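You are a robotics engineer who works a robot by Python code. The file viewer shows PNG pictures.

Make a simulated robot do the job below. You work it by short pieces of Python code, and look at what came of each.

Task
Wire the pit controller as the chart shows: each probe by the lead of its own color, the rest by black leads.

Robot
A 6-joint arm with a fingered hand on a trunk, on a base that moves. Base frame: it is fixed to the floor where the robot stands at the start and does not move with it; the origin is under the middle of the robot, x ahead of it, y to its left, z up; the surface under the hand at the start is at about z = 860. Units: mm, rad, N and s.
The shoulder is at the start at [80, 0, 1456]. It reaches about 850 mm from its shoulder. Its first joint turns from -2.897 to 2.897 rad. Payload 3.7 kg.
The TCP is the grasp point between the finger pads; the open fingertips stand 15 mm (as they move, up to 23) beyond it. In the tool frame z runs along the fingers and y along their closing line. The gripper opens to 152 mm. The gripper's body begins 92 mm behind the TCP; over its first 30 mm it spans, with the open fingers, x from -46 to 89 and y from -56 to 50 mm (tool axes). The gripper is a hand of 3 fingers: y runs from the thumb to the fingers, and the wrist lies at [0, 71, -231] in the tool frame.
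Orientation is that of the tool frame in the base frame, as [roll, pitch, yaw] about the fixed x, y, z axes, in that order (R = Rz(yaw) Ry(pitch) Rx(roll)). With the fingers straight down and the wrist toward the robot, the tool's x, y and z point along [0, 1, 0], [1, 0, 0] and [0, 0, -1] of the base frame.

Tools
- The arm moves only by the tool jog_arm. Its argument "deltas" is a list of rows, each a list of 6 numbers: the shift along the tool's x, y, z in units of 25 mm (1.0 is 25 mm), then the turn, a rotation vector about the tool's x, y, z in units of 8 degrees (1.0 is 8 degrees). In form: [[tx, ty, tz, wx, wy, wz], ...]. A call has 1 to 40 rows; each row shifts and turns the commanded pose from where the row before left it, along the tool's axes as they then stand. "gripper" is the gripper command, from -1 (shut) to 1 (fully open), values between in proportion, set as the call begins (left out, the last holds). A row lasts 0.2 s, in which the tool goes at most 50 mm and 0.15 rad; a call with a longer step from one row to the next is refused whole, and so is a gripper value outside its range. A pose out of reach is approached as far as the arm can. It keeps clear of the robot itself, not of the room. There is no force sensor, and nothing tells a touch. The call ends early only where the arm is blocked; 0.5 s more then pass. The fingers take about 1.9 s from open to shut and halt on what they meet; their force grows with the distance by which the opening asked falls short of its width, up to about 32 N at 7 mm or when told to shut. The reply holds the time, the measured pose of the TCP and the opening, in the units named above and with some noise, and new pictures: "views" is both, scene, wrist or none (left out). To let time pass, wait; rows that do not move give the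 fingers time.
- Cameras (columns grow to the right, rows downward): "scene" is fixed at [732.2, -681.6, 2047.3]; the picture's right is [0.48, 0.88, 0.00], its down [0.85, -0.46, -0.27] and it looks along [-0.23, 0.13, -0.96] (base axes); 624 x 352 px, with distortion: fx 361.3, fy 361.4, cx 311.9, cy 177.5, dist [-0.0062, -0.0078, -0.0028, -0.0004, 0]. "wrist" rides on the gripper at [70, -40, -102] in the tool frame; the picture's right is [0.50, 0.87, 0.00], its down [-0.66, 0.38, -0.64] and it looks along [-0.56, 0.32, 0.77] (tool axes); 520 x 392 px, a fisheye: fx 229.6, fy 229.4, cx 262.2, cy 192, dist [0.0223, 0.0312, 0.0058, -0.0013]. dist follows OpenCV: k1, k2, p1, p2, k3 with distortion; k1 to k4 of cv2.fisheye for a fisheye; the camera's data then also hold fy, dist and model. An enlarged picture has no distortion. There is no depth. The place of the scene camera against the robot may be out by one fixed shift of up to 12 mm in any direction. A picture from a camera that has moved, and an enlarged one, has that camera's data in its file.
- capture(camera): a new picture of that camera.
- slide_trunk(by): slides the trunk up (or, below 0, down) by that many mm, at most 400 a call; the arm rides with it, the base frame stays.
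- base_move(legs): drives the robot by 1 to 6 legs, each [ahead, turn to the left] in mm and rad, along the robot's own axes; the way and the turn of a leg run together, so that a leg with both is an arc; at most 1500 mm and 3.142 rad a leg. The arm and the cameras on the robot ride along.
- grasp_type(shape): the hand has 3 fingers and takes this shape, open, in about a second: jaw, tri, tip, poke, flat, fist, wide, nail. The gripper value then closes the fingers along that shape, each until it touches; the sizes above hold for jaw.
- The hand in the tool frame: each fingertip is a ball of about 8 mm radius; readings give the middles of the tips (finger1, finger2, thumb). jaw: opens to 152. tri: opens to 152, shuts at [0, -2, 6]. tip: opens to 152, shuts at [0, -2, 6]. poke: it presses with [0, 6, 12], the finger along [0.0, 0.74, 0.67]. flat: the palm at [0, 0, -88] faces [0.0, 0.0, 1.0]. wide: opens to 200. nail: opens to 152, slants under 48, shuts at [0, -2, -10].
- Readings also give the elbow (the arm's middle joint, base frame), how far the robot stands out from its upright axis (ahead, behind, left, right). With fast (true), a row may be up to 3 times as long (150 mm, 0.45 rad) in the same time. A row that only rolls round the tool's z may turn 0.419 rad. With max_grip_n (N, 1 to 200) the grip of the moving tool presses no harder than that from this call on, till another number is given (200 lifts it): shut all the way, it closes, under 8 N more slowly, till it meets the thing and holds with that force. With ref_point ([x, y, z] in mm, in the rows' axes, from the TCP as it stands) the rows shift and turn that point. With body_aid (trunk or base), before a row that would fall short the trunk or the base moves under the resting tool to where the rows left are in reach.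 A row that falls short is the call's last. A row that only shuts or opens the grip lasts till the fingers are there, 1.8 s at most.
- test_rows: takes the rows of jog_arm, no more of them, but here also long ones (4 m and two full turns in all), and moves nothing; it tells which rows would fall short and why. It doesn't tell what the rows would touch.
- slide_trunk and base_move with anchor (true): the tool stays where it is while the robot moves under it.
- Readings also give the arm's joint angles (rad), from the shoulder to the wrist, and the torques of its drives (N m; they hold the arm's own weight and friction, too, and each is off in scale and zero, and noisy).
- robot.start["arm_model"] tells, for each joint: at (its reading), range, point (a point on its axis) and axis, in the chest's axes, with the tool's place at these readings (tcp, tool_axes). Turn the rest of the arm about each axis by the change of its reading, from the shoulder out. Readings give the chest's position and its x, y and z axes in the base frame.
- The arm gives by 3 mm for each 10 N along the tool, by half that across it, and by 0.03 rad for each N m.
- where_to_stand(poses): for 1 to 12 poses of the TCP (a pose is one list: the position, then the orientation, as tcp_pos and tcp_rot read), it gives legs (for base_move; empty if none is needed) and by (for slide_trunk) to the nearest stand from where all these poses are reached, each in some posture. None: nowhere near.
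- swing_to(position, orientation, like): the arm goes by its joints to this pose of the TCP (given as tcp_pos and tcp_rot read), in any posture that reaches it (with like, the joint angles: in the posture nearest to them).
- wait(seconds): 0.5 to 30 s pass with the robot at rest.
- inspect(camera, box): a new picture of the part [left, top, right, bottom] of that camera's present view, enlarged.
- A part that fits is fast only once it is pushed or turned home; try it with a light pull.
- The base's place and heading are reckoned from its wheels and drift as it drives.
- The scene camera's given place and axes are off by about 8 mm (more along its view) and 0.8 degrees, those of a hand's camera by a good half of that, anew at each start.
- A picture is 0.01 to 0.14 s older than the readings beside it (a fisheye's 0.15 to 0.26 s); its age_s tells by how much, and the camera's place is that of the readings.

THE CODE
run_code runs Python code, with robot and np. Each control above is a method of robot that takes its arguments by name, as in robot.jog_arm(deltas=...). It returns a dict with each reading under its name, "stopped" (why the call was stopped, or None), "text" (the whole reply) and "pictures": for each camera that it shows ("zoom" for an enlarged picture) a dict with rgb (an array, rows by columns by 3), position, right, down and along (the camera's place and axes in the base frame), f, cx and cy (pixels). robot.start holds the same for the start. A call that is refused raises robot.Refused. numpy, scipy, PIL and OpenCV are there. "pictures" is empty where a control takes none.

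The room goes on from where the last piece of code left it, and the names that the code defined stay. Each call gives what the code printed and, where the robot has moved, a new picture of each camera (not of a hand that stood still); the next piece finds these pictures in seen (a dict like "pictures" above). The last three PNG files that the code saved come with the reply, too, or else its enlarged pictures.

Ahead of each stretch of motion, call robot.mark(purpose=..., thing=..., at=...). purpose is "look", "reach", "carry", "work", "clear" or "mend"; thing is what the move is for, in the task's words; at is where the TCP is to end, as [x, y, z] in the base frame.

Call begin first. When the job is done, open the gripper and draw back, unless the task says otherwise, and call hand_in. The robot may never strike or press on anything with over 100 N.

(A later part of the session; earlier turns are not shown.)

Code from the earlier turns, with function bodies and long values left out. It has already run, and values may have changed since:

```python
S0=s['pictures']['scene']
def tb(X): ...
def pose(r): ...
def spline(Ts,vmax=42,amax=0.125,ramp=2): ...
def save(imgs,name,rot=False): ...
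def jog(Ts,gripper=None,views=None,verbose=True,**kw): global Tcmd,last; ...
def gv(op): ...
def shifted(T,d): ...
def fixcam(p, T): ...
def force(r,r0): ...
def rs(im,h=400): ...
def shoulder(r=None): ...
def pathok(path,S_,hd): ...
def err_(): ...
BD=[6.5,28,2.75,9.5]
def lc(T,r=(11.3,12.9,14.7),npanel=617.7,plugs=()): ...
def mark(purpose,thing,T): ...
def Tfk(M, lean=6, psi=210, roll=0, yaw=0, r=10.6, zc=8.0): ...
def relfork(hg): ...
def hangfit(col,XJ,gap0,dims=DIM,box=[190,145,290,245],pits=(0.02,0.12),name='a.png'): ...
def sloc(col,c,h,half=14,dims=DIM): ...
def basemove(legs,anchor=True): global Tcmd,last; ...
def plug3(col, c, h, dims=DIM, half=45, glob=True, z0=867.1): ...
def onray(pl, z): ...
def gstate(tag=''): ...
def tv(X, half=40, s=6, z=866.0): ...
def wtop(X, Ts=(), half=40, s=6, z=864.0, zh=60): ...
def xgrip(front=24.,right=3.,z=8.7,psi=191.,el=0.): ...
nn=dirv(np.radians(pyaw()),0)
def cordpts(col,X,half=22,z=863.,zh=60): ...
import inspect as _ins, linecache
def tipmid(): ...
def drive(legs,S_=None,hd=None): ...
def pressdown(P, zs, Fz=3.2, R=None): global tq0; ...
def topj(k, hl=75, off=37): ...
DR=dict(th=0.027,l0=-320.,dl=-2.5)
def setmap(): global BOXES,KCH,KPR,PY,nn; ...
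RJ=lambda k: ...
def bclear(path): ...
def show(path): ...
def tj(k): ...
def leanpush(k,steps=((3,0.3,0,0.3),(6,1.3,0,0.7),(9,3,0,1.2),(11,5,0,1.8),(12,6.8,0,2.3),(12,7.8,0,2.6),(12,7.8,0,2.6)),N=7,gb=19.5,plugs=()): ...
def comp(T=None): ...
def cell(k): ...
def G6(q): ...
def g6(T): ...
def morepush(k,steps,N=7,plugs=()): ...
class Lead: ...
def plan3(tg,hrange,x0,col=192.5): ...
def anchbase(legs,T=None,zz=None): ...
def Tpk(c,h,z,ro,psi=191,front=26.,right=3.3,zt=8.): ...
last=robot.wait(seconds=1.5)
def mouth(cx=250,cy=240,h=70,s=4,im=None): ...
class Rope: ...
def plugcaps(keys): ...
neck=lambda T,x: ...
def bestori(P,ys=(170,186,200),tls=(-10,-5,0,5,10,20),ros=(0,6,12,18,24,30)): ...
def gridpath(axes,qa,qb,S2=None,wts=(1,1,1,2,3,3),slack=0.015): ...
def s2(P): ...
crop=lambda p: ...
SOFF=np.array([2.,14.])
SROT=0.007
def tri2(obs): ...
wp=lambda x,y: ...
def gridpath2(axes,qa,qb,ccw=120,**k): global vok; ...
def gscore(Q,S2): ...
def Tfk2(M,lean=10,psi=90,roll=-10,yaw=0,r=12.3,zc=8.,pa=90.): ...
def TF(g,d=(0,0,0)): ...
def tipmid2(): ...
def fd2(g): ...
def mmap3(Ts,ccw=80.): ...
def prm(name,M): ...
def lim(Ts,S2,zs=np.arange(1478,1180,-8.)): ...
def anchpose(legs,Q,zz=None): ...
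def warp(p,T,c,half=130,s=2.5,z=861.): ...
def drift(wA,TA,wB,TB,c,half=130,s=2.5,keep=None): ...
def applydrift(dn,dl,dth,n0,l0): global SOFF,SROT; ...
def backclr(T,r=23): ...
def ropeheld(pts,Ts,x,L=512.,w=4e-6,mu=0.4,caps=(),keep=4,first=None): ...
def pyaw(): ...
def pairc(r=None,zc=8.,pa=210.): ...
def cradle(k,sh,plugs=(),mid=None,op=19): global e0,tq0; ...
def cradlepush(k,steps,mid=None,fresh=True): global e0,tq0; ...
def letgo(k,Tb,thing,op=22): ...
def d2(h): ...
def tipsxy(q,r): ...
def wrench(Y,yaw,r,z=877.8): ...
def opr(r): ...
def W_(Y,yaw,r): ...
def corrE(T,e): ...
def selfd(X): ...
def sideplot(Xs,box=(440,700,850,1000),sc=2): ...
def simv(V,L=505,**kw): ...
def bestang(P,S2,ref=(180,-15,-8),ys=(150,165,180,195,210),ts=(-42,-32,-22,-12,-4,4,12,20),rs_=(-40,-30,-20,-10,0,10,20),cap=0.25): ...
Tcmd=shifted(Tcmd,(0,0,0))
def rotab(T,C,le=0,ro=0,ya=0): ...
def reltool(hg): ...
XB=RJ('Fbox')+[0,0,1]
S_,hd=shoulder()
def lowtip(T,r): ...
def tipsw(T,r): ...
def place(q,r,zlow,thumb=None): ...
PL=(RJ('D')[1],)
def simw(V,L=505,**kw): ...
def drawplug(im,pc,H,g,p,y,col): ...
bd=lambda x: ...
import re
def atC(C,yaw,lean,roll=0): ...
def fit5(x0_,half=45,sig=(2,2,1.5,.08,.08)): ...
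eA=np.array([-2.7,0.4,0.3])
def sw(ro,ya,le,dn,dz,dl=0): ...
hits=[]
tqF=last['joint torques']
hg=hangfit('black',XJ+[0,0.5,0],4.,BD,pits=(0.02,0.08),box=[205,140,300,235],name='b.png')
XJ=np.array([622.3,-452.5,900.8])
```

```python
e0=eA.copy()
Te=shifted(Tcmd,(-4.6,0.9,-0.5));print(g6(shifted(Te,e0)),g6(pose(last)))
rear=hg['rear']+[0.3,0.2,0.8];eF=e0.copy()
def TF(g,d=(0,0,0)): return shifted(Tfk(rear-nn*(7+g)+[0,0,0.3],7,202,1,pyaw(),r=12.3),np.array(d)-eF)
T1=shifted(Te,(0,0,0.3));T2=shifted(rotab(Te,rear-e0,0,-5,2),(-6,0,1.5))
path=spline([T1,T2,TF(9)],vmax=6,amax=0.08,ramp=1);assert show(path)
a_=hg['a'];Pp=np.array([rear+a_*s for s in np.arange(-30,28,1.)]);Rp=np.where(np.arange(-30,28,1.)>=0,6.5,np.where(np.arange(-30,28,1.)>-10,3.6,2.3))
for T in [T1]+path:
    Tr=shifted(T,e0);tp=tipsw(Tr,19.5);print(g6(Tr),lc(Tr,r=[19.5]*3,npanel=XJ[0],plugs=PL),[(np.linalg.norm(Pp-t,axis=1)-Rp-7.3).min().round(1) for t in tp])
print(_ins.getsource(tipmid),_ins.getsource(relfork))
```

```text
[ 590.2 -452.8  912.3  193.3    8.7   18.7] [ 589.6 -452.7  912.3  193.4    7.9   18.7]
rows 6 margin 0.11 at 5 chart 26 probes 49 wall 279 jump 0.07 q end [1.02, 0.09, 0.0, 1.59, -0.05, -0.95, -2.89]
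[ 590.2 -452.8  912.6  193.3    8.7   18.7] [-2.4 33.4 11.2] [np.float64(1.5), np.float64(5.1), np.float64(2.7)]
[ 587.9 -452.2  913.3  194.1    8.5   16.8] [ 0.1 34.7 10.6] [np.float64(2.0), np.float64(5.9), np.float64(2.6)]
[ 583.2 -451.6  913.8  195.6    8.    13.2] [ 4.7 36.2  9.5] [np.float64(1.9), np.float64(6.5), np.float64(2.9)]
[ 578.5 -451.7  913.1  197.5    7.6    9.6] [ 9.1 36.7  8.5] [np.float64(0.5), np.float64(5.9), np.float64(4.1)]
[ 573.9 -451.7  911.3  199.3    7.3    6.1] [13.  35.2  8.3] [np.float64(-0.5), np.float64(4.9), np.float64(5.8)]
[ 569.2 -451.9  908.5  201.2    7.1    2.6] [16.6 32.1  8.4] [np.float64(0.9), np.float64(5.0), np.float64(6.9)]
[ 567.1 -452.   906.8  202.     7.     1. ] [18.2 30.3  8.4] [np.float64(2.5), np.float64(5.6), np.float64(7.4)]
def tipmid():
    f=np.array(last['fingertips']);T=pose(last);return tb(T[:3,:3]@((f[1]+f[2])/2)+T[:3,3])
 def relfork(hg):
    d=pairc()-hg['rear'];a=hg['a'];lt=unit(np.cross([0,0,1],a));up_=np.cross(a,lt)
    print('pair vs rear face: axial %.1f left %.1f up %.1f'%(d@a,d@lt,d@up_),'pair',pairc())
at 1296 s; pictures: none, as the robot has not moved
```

```python
jog([shifted(Te,(3,-0.6,0.3)),shifted(Te,(1.3,-0.3,0.1))],gripper=gv(7.5),verbose=False)
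jog([shifted(Te,(0.3,0,0.1)),T1],gripper=gv(17),verbose=False);gstate()
T2=shifted(rotab(Te,rear-e0,0,-5,2),(-6,0,2.0));T3=TF(3,(0,0,5.5))
path=spline([T1,T2,T3,TF(9)],vmax=7,amax=0.09,ramp=1);assert show(path)
jog(path,gripper=gv(23));gstate()
hg=hangfit('black',XJ,4.3,BD,pits=(0.02,0.1),box=[190,145,290,245]);print(XJ,tipmid(),tipmid()-hg['rear'])
save([tj('F'),rs(tv((588,-455),30,8,z=900),484)],'b.png');print((comp()*100).round(0))
```

```text
open 15.9 tips [[8.6, 5.2, 3.6], [-9.6, 5.6, 4.2], [-0.4, -19.0, 8.1]] d23 26.6 z 913.6 err 1.3
rows 7 margin 0.10 at 6 chart 26 probes 50 wall 280 jump 0.07 q end [1.03, 0.09, 0.0, 1.59, -0.04, -0.95, -2.9]
stopped None | tcp(t) [ 567.6 -450.6  907.1] err(t) [-2.2  1.8  0.6] roterr deg [ 0.2  0.1 -0.2] open 24.0 t 1299.0
 open 24.0 tips [[17.4, 9.9, 6.8], [-17.1, 10.4, 5.7], [0.3, -19.9, 6.2]] d23 34.9 z 907.1 err 0.6
hole [ 621.9 -451.6  900.9] gap 5.3 yaw 3.3 pitch 2.9 rear [ 588.7 -453.5  899.2] (23, 0.19)
[ 622.3 -452.5  900.8] [ 577.8 -451.8  902.3] [-10.9   1.7   3.1]
[[ 49. -11.  14.]
 [-11.  54. -17.]
 [ 14. -17.   8.]]
at 1299 s; pictures: scene, wrist, a.png, b.png
```

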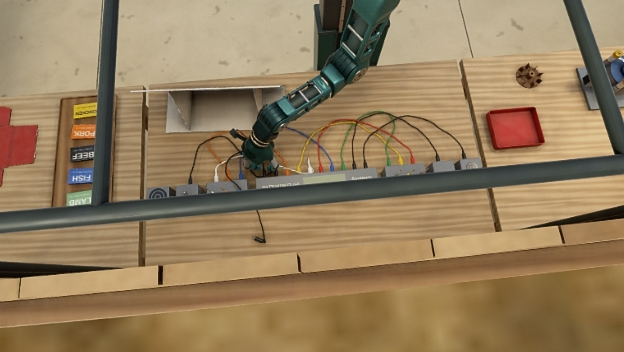

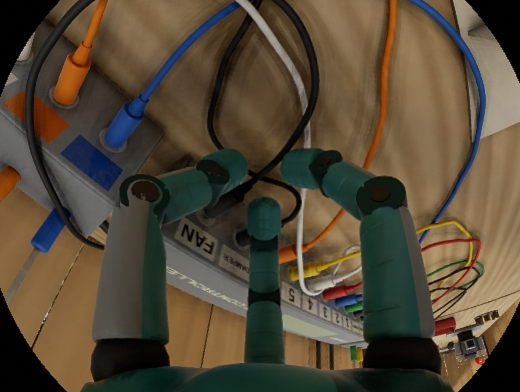

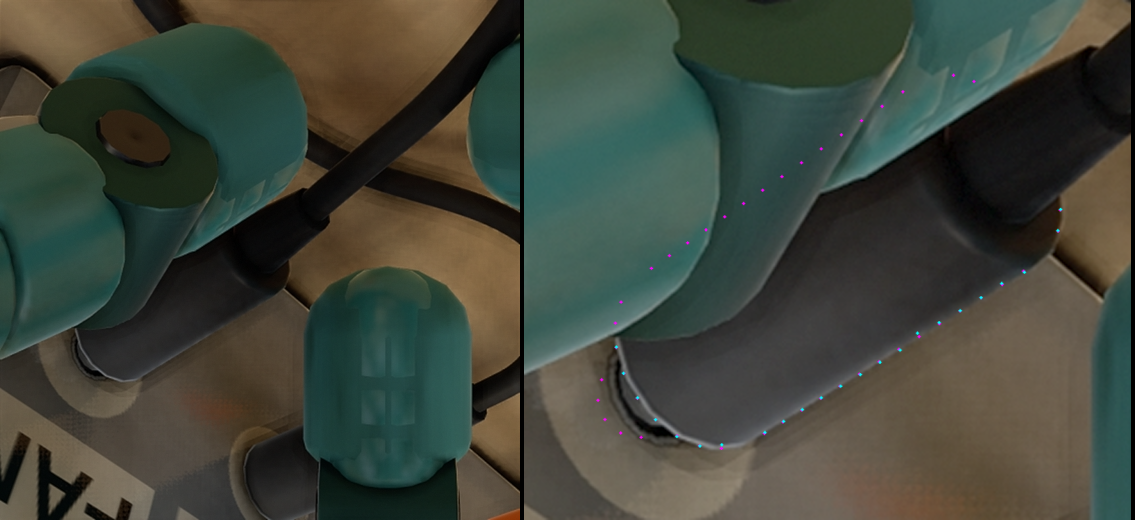

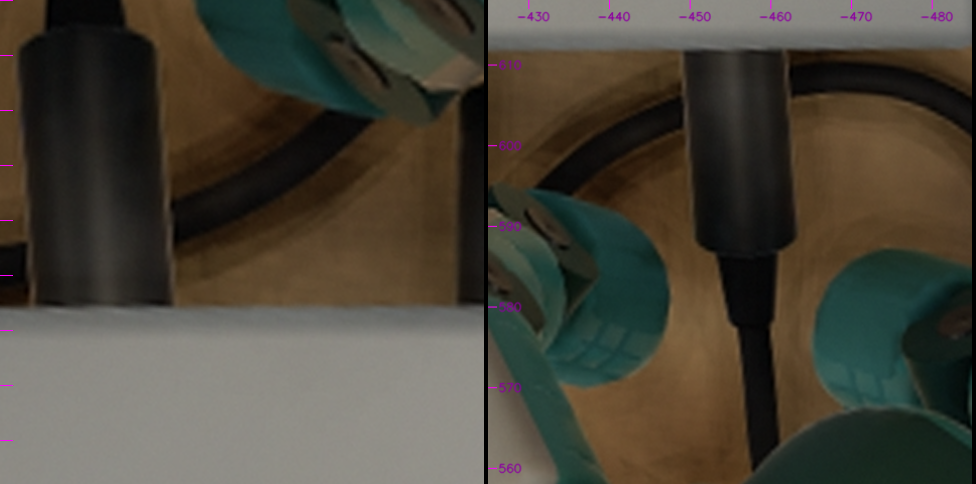

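```python
cradle('F',(5.8,-0.9,-4.5),PL,op=19);print(tipmid()-hg['rear'])
```

```text
rows 3 margin 0.11 at 0 chart 32 probes 77 wall 291 jump 0.01 q end [1.01, 0.1, 0.0, 1.56, -0.06, -0.93, -2.88]
[[16.8, 29.4, 8.1], [13.900000000000002, 27.3, 6.4], [11.899999999999999, 26.4, 5.3]]
 open 6.3 tips [[7.5, 5.5, 5.3], [-10.0, 5.9, 6.4], [0.0, -11.2, 6.1]] d23 19.8 z 902.6 err 0.6
[ 578.6 -451.6  897.1] [-0.6  0.3  1. ] [-1.1  0.4  0. ]
[-10.1   2.   -2.1]
at 1302 s; pictures: scene, wrist, a.png
```

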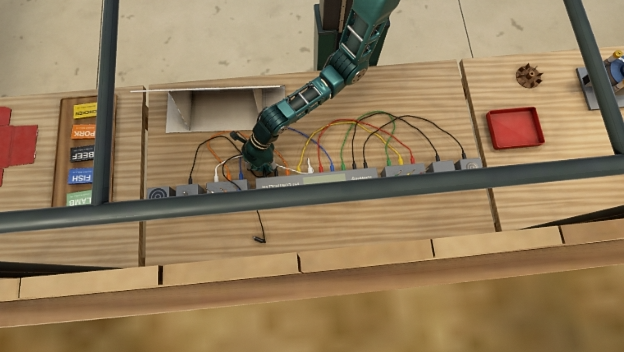

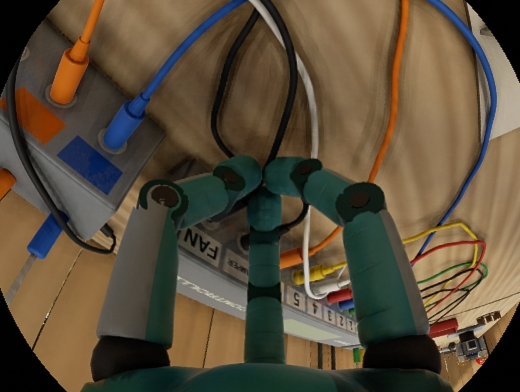

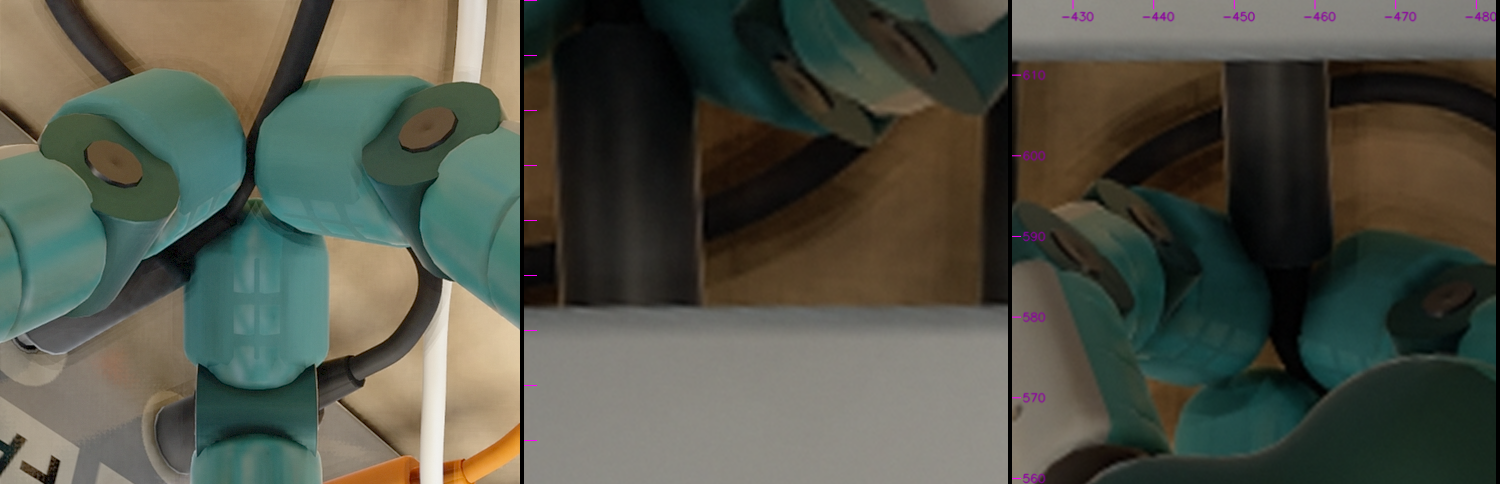

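```python
cradlepush('F',((1,0.1,0.8),(3,0.1,1.6),(6,-0.2,2.4),(9.5,-0.6,3.2),(13,-1.0,3.9),(16.5,-1.4,4.6),(16.5,-1.4,4.6)))
save([topj('F',hl=50,off=0)],'b.png')
```

```text
rows 7 margin 0.12 at 0 chart 35 probes 64 wall 275 jump 0.01 q end [0.98, 0.13, 0.0, 1.54, -0.09, -0.94, -2.83]
F [15.4 -1.8  2.7] err [-6.8  1.2 -2.3] tips [ 578.6 -451.6  897.1] [ 587.6 -453.5  899.5] [[7.5, 5.5, 5.3], [-7.6, 3.8, 5.0], [-0.1, -11.9, 6.9]]
at 1304 s; pictures: scene, wrist, a.png, b.png
```

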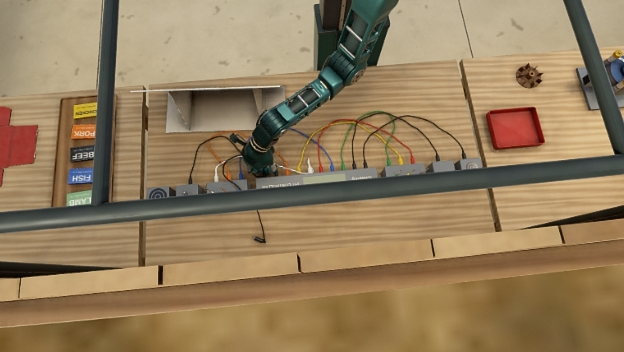

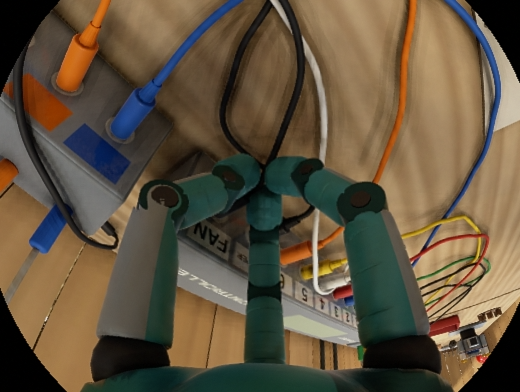

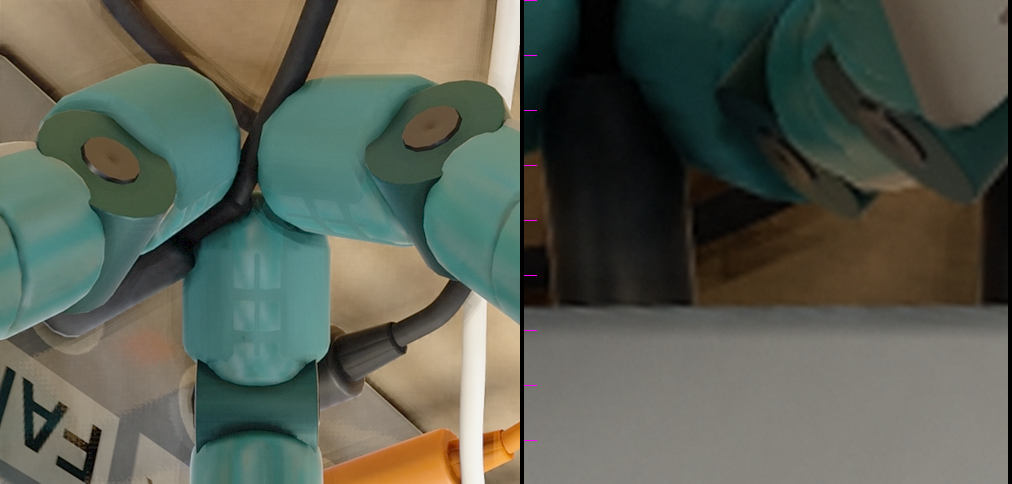

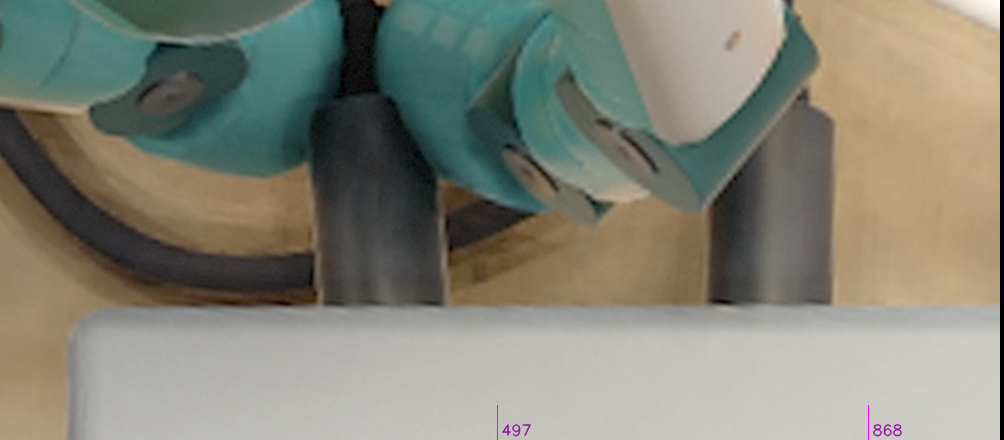

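```python
cradlepush('F',((1.5,0.3,0.3),(3,0.5,0.6),(4.5,0.6,0.9),(4.5,0.6,0.9)),fresh=False)
save([topj('F',hl=50,off=0)],'b.png')
cR,hR,im=sloc('black',(809,-491),-115,dims=BD);print(cR,hR)
save([im,tv((760,-520),130,2.2)],'c.png')
```

```text
rows 4 margin 0.19 at 0 chart 45 probes 61 wall 270 jump 0.00 q end [0.95, 0.14, 0.0, 1.53, -0.1, -0.94, -2.81]
F [19.8 -3.1  1.2] err [-10.    1.7  -3.5] tips [ 587.6 -453.5  899.5] [ 588.3 -453.   899.8] [[9.2, 5.3, 6.5], [-6.5, 3.7, 3.6], [0.4, -12.6, 6.9]]
black scene centre [ 809.3 -490.6] heading -116.9 (30, 0.31) (region [ 808.9 -490. ] -117.4 )
[ 809.3 -490.6] -117.01323809537368
at 1305 s; pictures: scene, wrist, a.png, b.png, c.png
```

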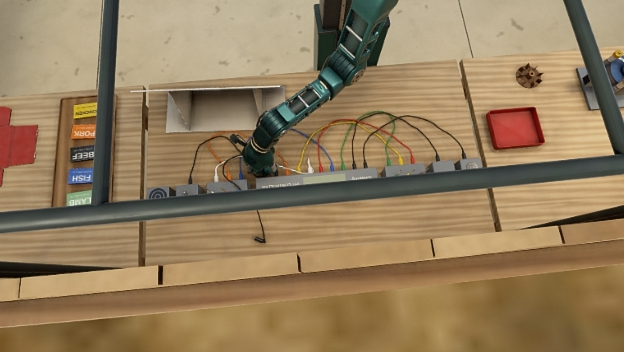

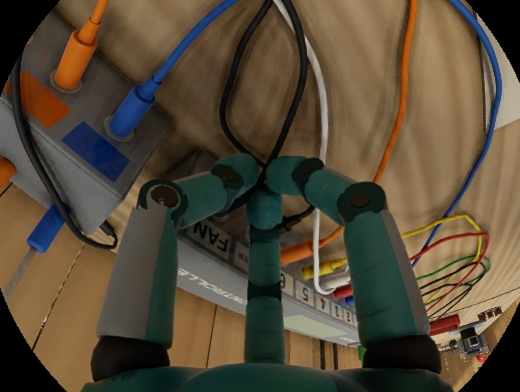

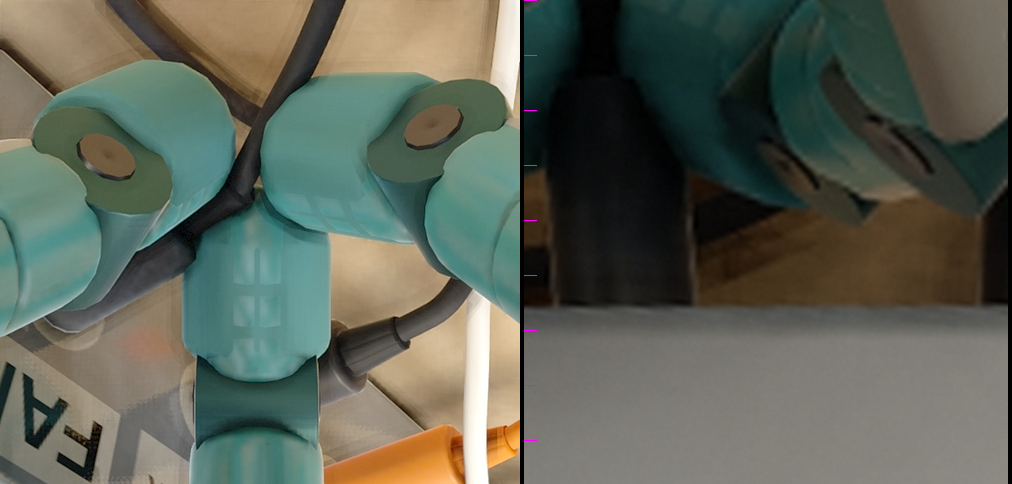

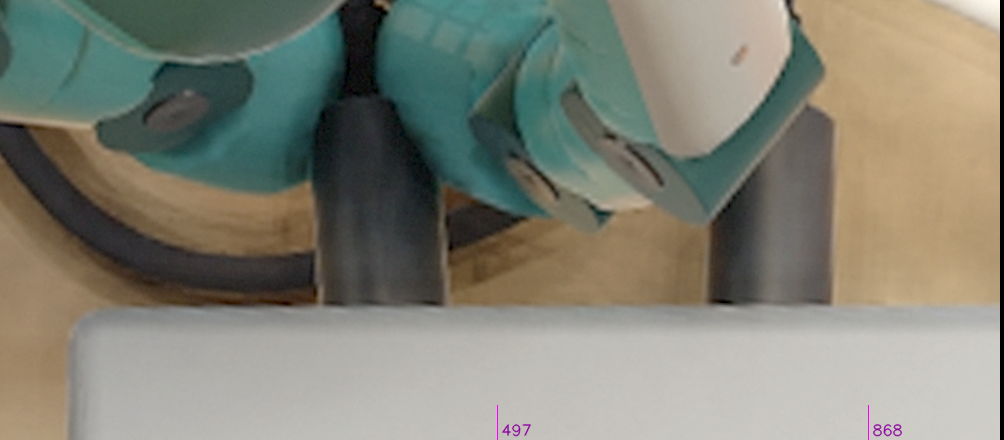

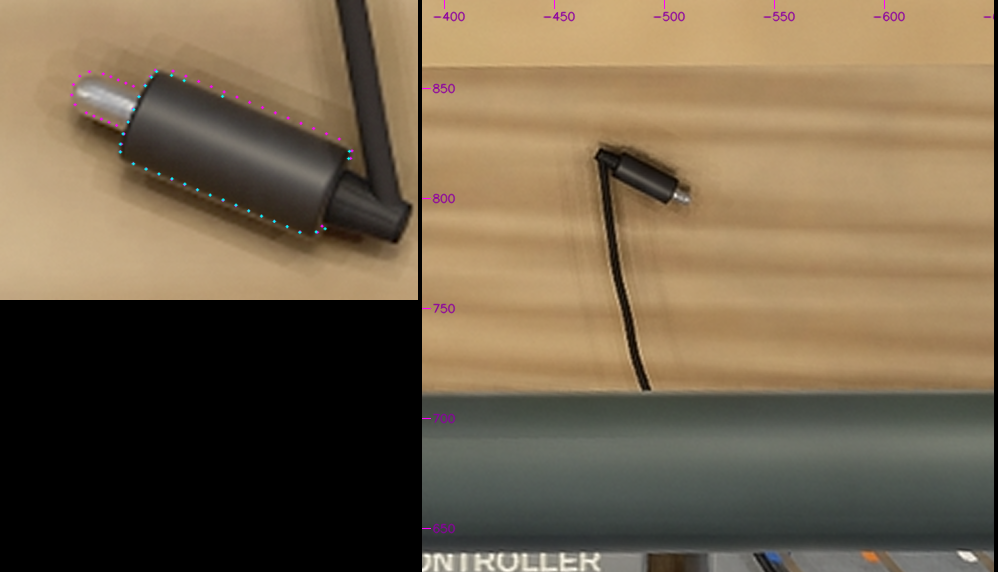

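```python
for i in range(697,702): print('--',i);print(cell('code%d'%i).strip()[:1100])
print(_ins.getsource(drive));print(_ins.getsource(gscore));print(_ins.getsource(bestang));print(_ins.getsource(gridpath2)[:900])
print(shoulder(),XB,RJ('Fbox'),RJ('Dbox'),DR)
```

```text
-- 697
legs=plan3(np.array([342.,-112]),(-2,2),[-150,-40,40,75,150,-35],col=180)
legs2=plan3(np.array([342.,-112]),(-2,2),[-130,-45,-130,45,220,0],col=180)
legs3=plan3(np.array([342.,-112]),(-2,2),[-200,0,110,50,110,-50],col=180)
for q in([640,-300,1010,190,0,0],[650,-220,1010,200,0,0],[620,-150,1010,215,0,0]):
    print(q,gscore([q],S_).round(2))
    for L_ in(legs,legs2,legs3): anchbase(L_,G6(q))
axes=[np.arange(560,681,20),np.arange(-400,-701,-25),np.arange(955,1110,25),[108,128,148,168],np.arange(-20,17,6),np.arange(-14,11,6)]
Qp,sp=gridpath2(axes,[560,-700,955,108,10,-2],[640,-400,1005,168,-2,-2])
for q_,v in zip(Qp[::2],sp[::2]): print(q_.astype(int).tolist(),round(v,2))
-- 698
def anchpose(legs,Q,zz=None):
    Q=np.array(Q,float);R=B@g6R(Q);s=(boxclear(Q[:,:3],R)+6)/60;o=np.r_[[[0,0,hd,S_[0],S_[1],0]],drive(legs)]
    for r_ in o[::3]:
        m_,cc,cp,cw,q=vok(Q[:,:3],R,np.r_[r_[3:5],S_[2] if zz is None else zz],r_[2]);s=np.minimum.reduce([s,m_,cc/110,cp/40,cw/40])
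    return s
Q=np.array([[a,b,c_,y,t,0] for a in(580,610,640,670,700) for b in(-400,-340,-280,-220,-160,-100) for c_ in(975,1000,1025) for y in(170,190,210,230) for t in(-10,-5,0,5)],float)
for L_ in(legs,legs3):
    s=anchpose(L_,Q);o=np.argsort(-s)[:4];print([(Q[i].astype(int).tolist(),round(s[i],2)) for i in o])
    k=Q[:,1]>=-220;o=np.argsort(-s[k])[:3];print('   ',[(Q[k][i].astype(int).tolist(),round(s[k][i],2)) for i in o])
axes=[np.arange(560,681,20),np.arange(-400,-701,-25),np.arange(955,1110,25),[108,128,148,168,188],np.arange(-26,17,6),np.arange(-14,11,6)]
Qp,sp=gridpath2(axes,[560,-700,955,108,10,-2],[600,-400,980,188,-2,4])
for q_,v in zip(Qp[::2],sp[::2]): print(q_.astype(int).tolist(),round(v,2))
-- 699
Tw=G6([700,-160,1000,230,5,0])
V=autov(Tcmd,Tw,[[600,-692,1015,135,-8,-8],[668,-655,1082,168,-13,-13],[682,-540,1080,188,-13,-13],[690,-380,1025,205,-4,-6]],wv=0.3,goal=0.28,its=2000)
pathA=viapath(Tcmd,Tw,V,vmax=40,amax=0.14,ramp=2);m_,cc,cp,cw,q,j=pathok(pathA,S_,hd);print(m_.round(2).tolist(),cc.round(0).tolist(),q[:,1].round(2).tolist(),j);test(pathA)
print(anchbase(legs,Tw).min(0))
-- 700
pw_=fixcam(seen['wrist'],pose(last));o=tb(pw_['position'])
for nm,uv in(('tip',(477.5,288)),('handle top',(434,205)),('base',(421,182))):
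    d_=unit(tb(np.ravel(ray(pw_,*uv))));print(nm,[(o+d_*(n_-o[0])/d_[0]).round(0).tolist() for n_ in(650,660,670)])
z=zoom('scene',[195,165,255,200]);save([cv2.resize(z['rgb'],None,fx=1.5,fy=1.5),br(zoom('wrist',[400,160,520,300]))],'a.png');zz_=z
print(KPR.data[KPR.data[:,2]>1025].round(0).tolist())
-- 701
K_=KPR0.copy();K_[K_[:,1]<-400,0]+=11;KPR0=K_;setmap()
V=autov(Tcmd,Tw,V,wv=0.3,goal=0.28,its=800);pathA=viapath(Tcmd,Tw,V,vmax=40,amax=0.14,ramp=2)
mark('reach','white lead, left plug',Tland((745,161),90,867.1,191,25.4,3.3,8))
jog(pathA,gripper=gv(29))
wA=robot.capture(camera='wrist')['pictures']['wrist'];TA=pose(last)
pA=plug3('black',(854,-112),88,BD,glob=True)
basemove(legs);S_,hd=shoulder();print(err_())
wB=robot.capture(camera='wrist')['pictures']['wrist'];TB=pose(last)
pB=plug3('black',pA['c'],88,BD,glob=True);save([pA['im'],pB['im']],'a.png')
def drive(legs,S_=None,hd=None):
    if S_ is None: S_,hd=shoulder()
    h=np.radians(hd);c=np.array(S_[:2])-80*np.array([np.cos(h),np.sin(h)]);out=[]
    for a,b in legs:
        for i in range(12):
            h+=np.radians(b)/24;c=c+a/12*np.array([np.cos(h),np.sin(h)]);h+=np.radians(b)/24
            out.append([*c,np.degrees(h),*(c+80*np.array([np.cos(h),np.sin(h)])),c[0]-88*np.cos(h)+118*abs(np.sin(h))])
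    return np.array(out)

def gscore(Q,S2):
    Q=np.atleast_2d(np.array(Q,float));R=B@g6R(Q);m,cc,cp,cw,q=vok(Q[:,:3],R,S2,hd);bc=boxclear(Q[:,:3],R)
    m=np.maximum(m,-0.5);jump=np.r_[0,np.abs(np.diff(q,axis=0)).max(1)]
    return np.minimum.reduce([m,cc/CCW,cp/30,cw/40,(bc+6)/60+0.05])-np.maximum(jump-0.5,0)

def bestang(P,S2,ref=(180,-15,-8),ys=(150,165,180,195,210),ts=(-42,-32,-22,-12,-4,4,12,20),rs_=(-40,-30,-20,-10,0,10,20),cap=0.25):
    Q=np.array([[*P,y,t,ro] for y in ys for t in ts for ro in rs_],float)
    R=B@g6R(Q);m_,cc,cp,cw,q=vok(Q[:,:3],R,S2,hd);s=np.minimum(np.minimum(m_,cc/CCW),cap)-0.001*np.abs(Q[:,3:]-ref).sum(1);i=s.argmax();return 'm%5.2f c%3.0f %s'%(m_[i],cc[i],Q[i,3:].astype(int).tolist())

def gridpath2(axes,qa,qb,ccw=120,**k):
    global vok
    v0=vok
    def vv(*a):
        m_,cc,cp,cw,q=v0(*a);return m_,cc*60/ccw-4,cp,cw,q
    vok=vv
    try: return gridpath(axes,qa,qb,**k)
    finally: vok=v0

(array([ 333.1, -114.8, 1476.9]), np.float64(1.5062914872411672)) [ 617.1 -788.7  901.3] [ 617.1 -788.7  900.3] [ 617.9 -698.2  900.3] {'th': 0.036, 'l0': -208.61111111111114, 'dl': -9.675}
at 1305 s; pictures: none, as the robot has not moved
```

```python
S_,hd=shoulder()
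LG=[plan3(np.array([349.,-262]),(-2,2),x0_,col=180) for x0_ in([-150,35,40,-65,150,30],[-130,40,-130,-40,220,0],[-200,0,110,-45,110,45])]
Q=np.array([[a,b,c_,y,t,0] for a in(670,700,730,760,790) for b in(-460,-420,-380,-340,-300) for c_ in(960,985,1010) for y in(150,170,190) for t in(0,5,10,15)],float)
for L_ in LG:
    s=anchpose(L_,Q);o=np.argsort(-s)[:4];print([(Q[i].astype(int).tolist(),round(s[i],2)) for i in o])
    k=Q[:,1]<=-420;o=np.argsort(-s[k])[:3];print('   ',[(Q[k][i].astype(int).tolist(),round(s[k][i],2)) for i in o])
S2=np.array([349.,-262,1400])
for SS in (S_,S2):
    print(SS)
    for y_ in (130,150,170,190):
        print(' tow',y_,lim([G6([790,-473,877,y_,0,0]),G6([752,-460,877,y_,0,0])],SS),round(backclr(G6([752,-460,877,y_,0,0]),8)))
    for c_,h_ in (((798,-482),-45),((798,-482),-60),((809,-490),-55),((790,-480),-30)):
        print(' pick',c_,h_,[lim([Tpk(c_,h_,867.1,ro,189,26,3.5,zt) for zt in(7,27)],SS) for ro in(0,3)])
```

```text
[-250.3  -10.5  150.2  -49.6  172.1   58.6] [ 268.4 -262.2    0.   348.4 -262.2  180.4] col max 180.4
[-165.8   60.1 -140.9  -55.9  263.3   -5.7] [ 268.3 -261.8   -0.   348.3 -261.8  180.3] col max 180.3
[-324.    44.2  233.3  -84.    99.4   38.3] [ 268.3 -261.7   -0.   348.3 -261.7  180.3] col max 180.3
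[([670, -340, 1010, 190, 15, 0], np.float64(0.29)), ([670, -300, 1010, 190, 15, 0], np.float64(0.28)), ([670, -300, 985, 190, 15, 0], np.float64(0.26)), ([670, -300, 1010, 190, 10, 0], np.float64(0.19))]
    [([670, -460, 960, 150, 0, 0], np.float64(-9.0)), ([670, -460, 960, 150, 5, 0], np.float64(-9.0)), ([670, -460, 960, 150, 10, 0], np.float64(-9.0))]
[([670, -380, 1010, 190, 15, 0], np.float64(0.34)), ([670, -340, 1010, 190, 15, 0], np.float64(0.33)), ([670, -380, 1010, 190, 10, 0], np.float64(0.32)), ([670, -380, 985, 190, 15, 0], np.float64(0.32))]
    [([670, -420, 1010, 190, 15, 0], np.float64(0.3)), ([670, -420, 985, 190, 15, 0], np.float64(0.27)), ([670, -420, 1010, 190, 10, 0], np.float64(0.21))]
[([670, -460, 960, 150, 0, 0], np.float64(-9.0)), ([670, -460, 960, 150, 5, 0], np.float64(-9.0)), ([670, -460, 960, 150, 10, 0], np.float64(-9.0)), ([670, -460, 960, 150, 15, 0], np.float64(-9.0))]
    [([670, -460, 960, 150, 0, 0], np.float64(-9.0)), ([670, -460, 960, 150, 5, 0], np.float64(-9.0)), ([670, -460, 960, 150, 10, 0], np.float64(-9.0))]
[ 333.1 -114.8 1476.9]
 tow 130 -0.06q6@1198 21
 tow 150 0.21q6@1262 33
 tow 170 0.44q6@1294 21
 tow 190 0.35pr@1358 13
 pick (798, -482) -45 ['0.22q6@1230', '0.24ex@1246']
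 pick (798, -482) -60 ['-9.00q1@1478', '0.08q6@1190']
 pick (809, -490) -55 ['-9.00q1@1478', '-9.00q1@1478']
 pick (790, -480) -30 ['0.39q6@1286', '0.39q6@1286']
[ 349. -262. 1400.]
 tow 130 0.09q6@1406 21
 tow 150 0.29q6@1422 33
 tow 170 0.49q6@1430 21
 tow 190 0.35pr@1478 13
 pick (798, -482) -45 ['0.26ex@1414', '0.30ex@1422']
 pick (798, -482) -60 ['0.13q6@1390', '0.18q6@1406']
 pick (809, -490) -55 ['0.01wl@1390', '0.20q6@1390']
 pick (790, -480) -30 ['0.41q6@1430', '0.45q6@1438']
at 1305 s; pictures: none, as the robot has not moved
```

```python
legs=LG[1];Tw=G6([672,-385,1000,190,12,0]);print(anchbase(legs,Tw).min(0),bclear([Tw]))
Te=shifted(pose(last),-e0);Te[:3,:3]=Tcmd[:3,:3];dd=tb(Tcmd[:3,3]-Te[:3,3]);print(dd);mark('clear','black FAN lead plug in the FAN jack',Tw)
Tv=shifted(Te,(-6,0,12))
pathA=spline([shifted(Te,(-1.5,0,0.5)),Tv,G6([580,-447,955,198,8,0]),G6([620,-420,990,193,10,0]),Tw],vmax=30,ramp=2);assert show(pathA);print(bclear(pathA).round(0),[lc(shifted(T,e0),r=[19]*3,npanel=XJ[0],plugs=PL).round(0).tolist() for T in pathA[:6]])
jog([shifted(Te,dd*f) for f in(0.6,0.25,0.04)],gripper=gv(5),verbose=False)
jog([shifted(Te,(0,0,0)),shifted(Te,(-1.5,0,0.5))],gripper=gv(22),verbose=False)
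jog(pathA)
save([topj('F',hl=70,off=10)],'b.png');save([tv((560,-470),130,3)],'a.png')
```

```text
anchored: margin 0.37 chart 38 probes 112
[  0.4  37.8 112.2] [45.7]
[10.  -1.7  3.5]
rows 8 margin 0.15 at 0 chart 37 probes 73 wall 202 jump 0.12 q end [0.65, 0.17, 0.0, 1.83, -0.38, -1.34, -2.33]
[-8. -7. 16. 32. 39. 44. 46. 46.] [[11.0, 38.0, 7.0], [18.0, 57.0, 19.0], [27.0, 85.0, 44.0], [32.0, 104.0, 58.0], [39.0, 114.0, 67.0], [42.0, 121.0, 76.0]]
stopped None | tcp(t) [ 669.6 -383.9 1001.3] err(t) [-2.4  1.1  1.3] roterr deg [-0.3  0.1  0.1] open 22.2 t 1309.5
at 1310 s; pictures: scene, wrist, b.png, a.png
```

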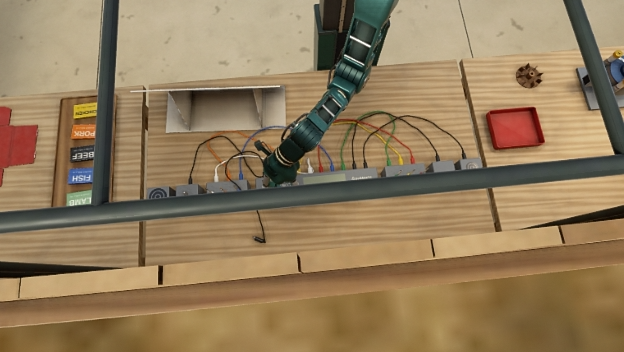

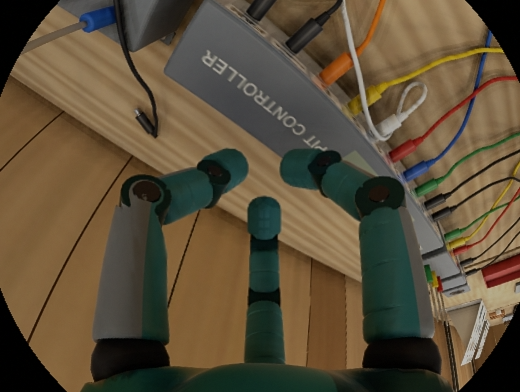

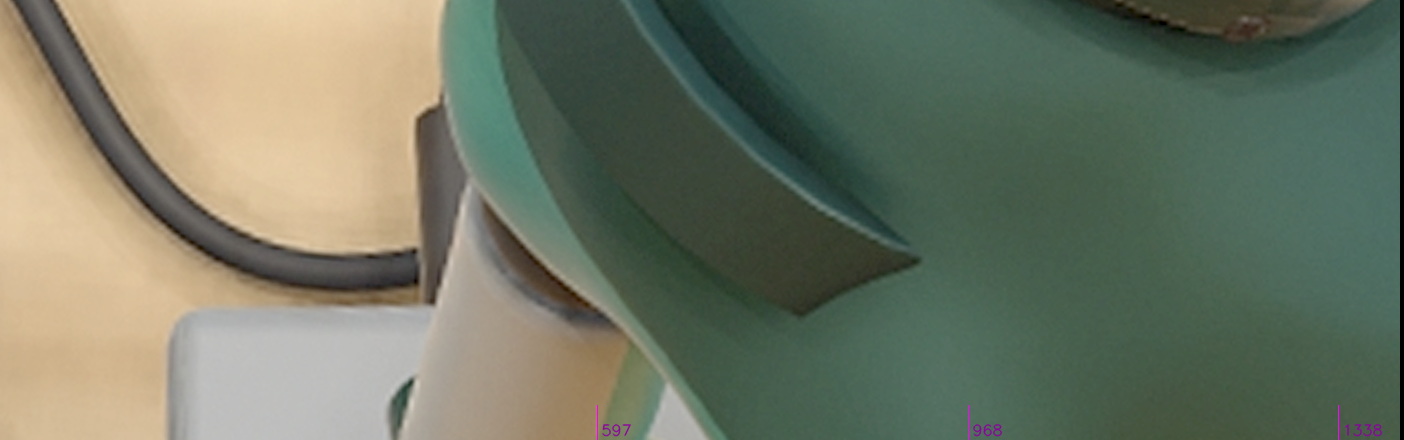

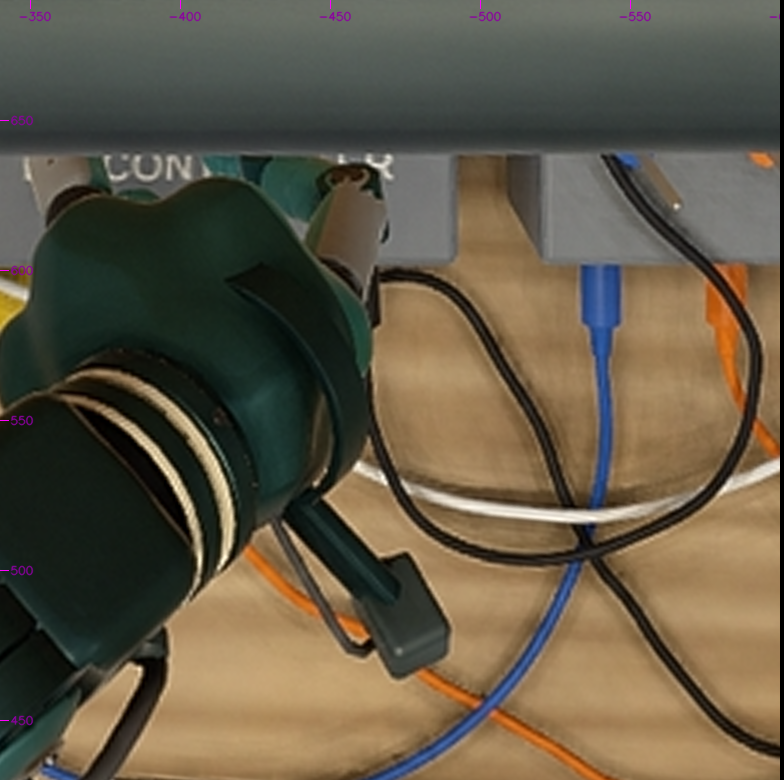

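```python
mark('reach','black FAN lead, other plug',G6([790,-473,877,165,0,0]))
wA=robot.capture(camera='wrist')['pictures']['wrist'];TA=pose(last)
pA=plug3('black',(809,-488),-117,BD,glob=True)
legs=plan3(np.array([349.,-262]),(-2,2),[-166,60,-141,-56,263,-6],col=180);anchbase(legs)
basemove(legs);S_,hd=shoulder();print(err_())
wB=robot.capture(camera='wrist')['pictures']['wrist'];TB=pose(last)
pB=plug3('black',pA['c'],-117,BD,glob=True)
a_,b_,M=drift(wA,TA,wB,TB,(700,-380),half=200,s=2,keep=lambda N_,L_:((N_>745)&(N_<850))|((N_<560)))
save([rs(pA['im'],400),rs(pB['im'],400)],'a.png');save([a_,b_],'b.png')
```

```text
black (812.6,-486.5,868.8) h -117.1 | in tool: front 54.6 right -146.3 z 158.3 psi 306.7 (41, 0.15)
[-153.1   55.  -157.9  -57.1  271.9    0.5] [ 268.3 -261.8    0.   348.3 -261.8  180.3] col max 180.3
anchored: margin 0.29 chart 38 probes 114
stopped None shoulder (array([ 343.8, -263. , 1476.4]), np.float64(-0.3325607613633395)) tool moved [-4.3 -5.9 -1.1] rot [ 0.2 -0.1 -0.8] 1331.6
[-6.7 -4.8  0.2]
black (804.7,-494.9,866.4) h -117.6 | in tool: front 57.5 right -144.4 z 158.9 psi 306.4 (42, 0.21)
ecc 0.987: shift n -6.8 l -5.8 at (700, -380) turn -1.11 deg
at 1332 s; pictures: scene, wrist, a.png, b.png
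```

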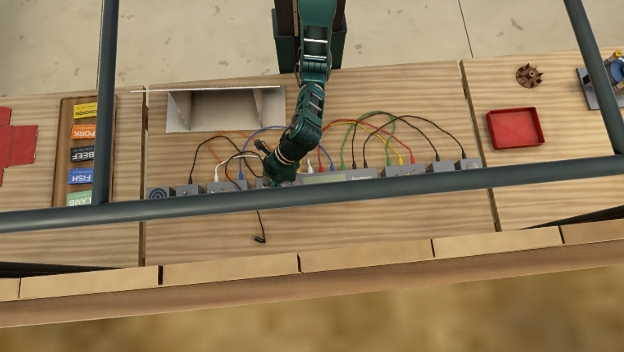

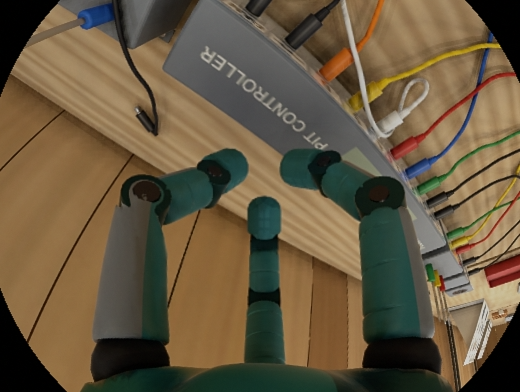

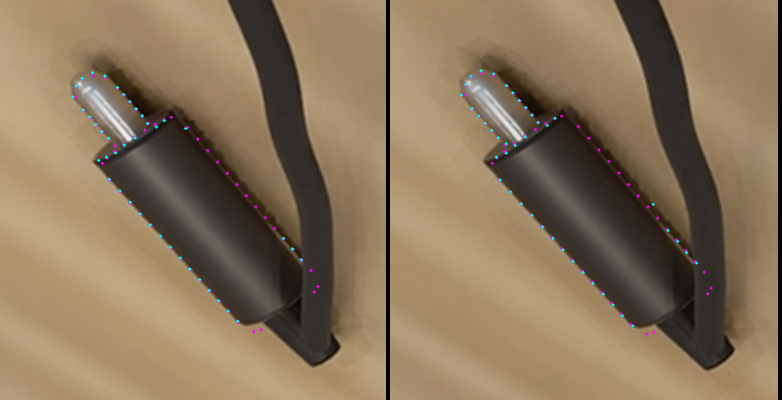

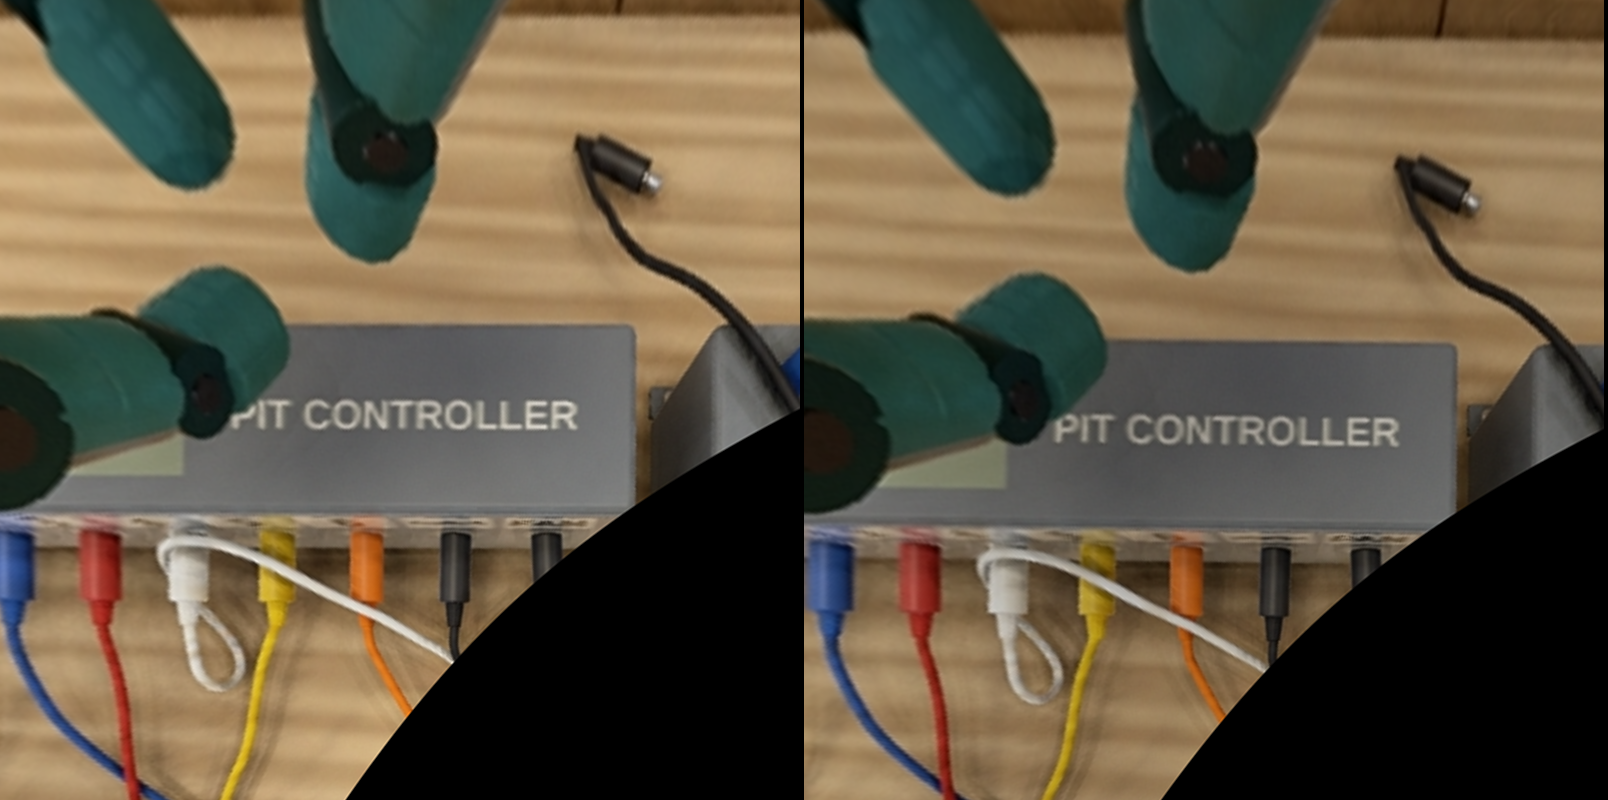

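```python
print(RJ('Fbox'),PY);applydrift(-7.2,-5.8,0.0175,700,-380);print(DR,RJ('Fbox'),RJ('F'),PY,pyaw(),nn,SOFF,SROT)
Tcmd=shifted(pose(last),(1.0,-0.5,-0.3))
cR,hR,im=sloc('black',(802,-497),-118,dims=BD);print(cR,hR,onray(pB,867.1))
i1=tv((765,-495),70,6,z=867);i2=wtop((765,-495),half=70,s=6,z=867,zh=90)
save([i1,i2],'a.png');save([topj('F',hl=70,off=10)],'b.png')
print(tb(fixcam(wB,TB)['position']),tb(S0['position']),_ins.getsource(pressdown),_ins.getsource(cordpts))
```

```text
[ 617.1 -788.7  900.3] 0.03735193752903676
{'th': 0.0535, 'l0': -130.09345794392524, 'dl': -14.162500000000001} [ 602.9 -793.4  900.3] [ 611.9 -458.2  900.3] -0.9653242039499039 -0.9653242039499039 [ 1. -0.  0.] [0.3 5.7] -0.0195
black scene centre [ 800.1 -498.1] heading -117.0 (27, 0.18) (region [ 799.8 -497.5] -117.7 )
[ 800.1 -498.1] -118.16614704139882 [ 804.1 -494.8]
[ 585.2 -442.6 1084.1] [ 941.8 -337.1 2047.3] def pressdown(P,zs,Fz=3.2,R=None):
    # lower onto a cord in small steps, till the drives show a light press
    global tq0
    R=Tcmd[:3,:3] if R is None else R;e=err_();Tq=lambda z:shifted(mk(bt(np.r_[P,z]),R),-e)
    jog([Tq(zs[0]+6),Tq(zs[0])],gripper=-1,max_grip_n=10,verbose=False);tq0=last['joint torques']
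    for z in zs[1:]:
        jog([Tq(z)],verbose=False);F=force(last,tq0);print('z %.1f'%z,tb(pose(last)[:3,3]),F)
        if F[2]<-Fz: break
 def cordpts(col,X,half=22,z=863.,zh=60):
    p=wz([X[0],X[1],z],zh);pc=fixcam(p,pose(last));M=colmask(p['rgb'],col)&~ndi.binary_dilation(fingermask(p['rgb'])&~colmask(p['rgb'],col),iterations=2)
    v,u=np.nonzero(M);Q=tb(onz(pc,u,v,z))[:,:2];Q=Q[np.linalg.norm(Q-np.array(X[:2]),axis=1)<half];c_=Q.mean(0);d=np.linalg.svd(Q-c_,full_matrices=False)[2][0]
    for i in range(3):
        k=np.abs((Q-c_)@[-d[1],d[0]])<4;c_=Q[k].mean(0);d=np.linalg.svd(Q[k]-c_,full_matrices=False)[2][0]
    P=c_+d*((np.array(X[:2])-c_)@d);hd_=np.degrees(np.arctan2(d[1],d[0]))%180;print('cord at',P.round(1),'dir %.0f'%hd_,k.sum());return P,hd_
at 1332 s; pictures: a.png, b.png
```

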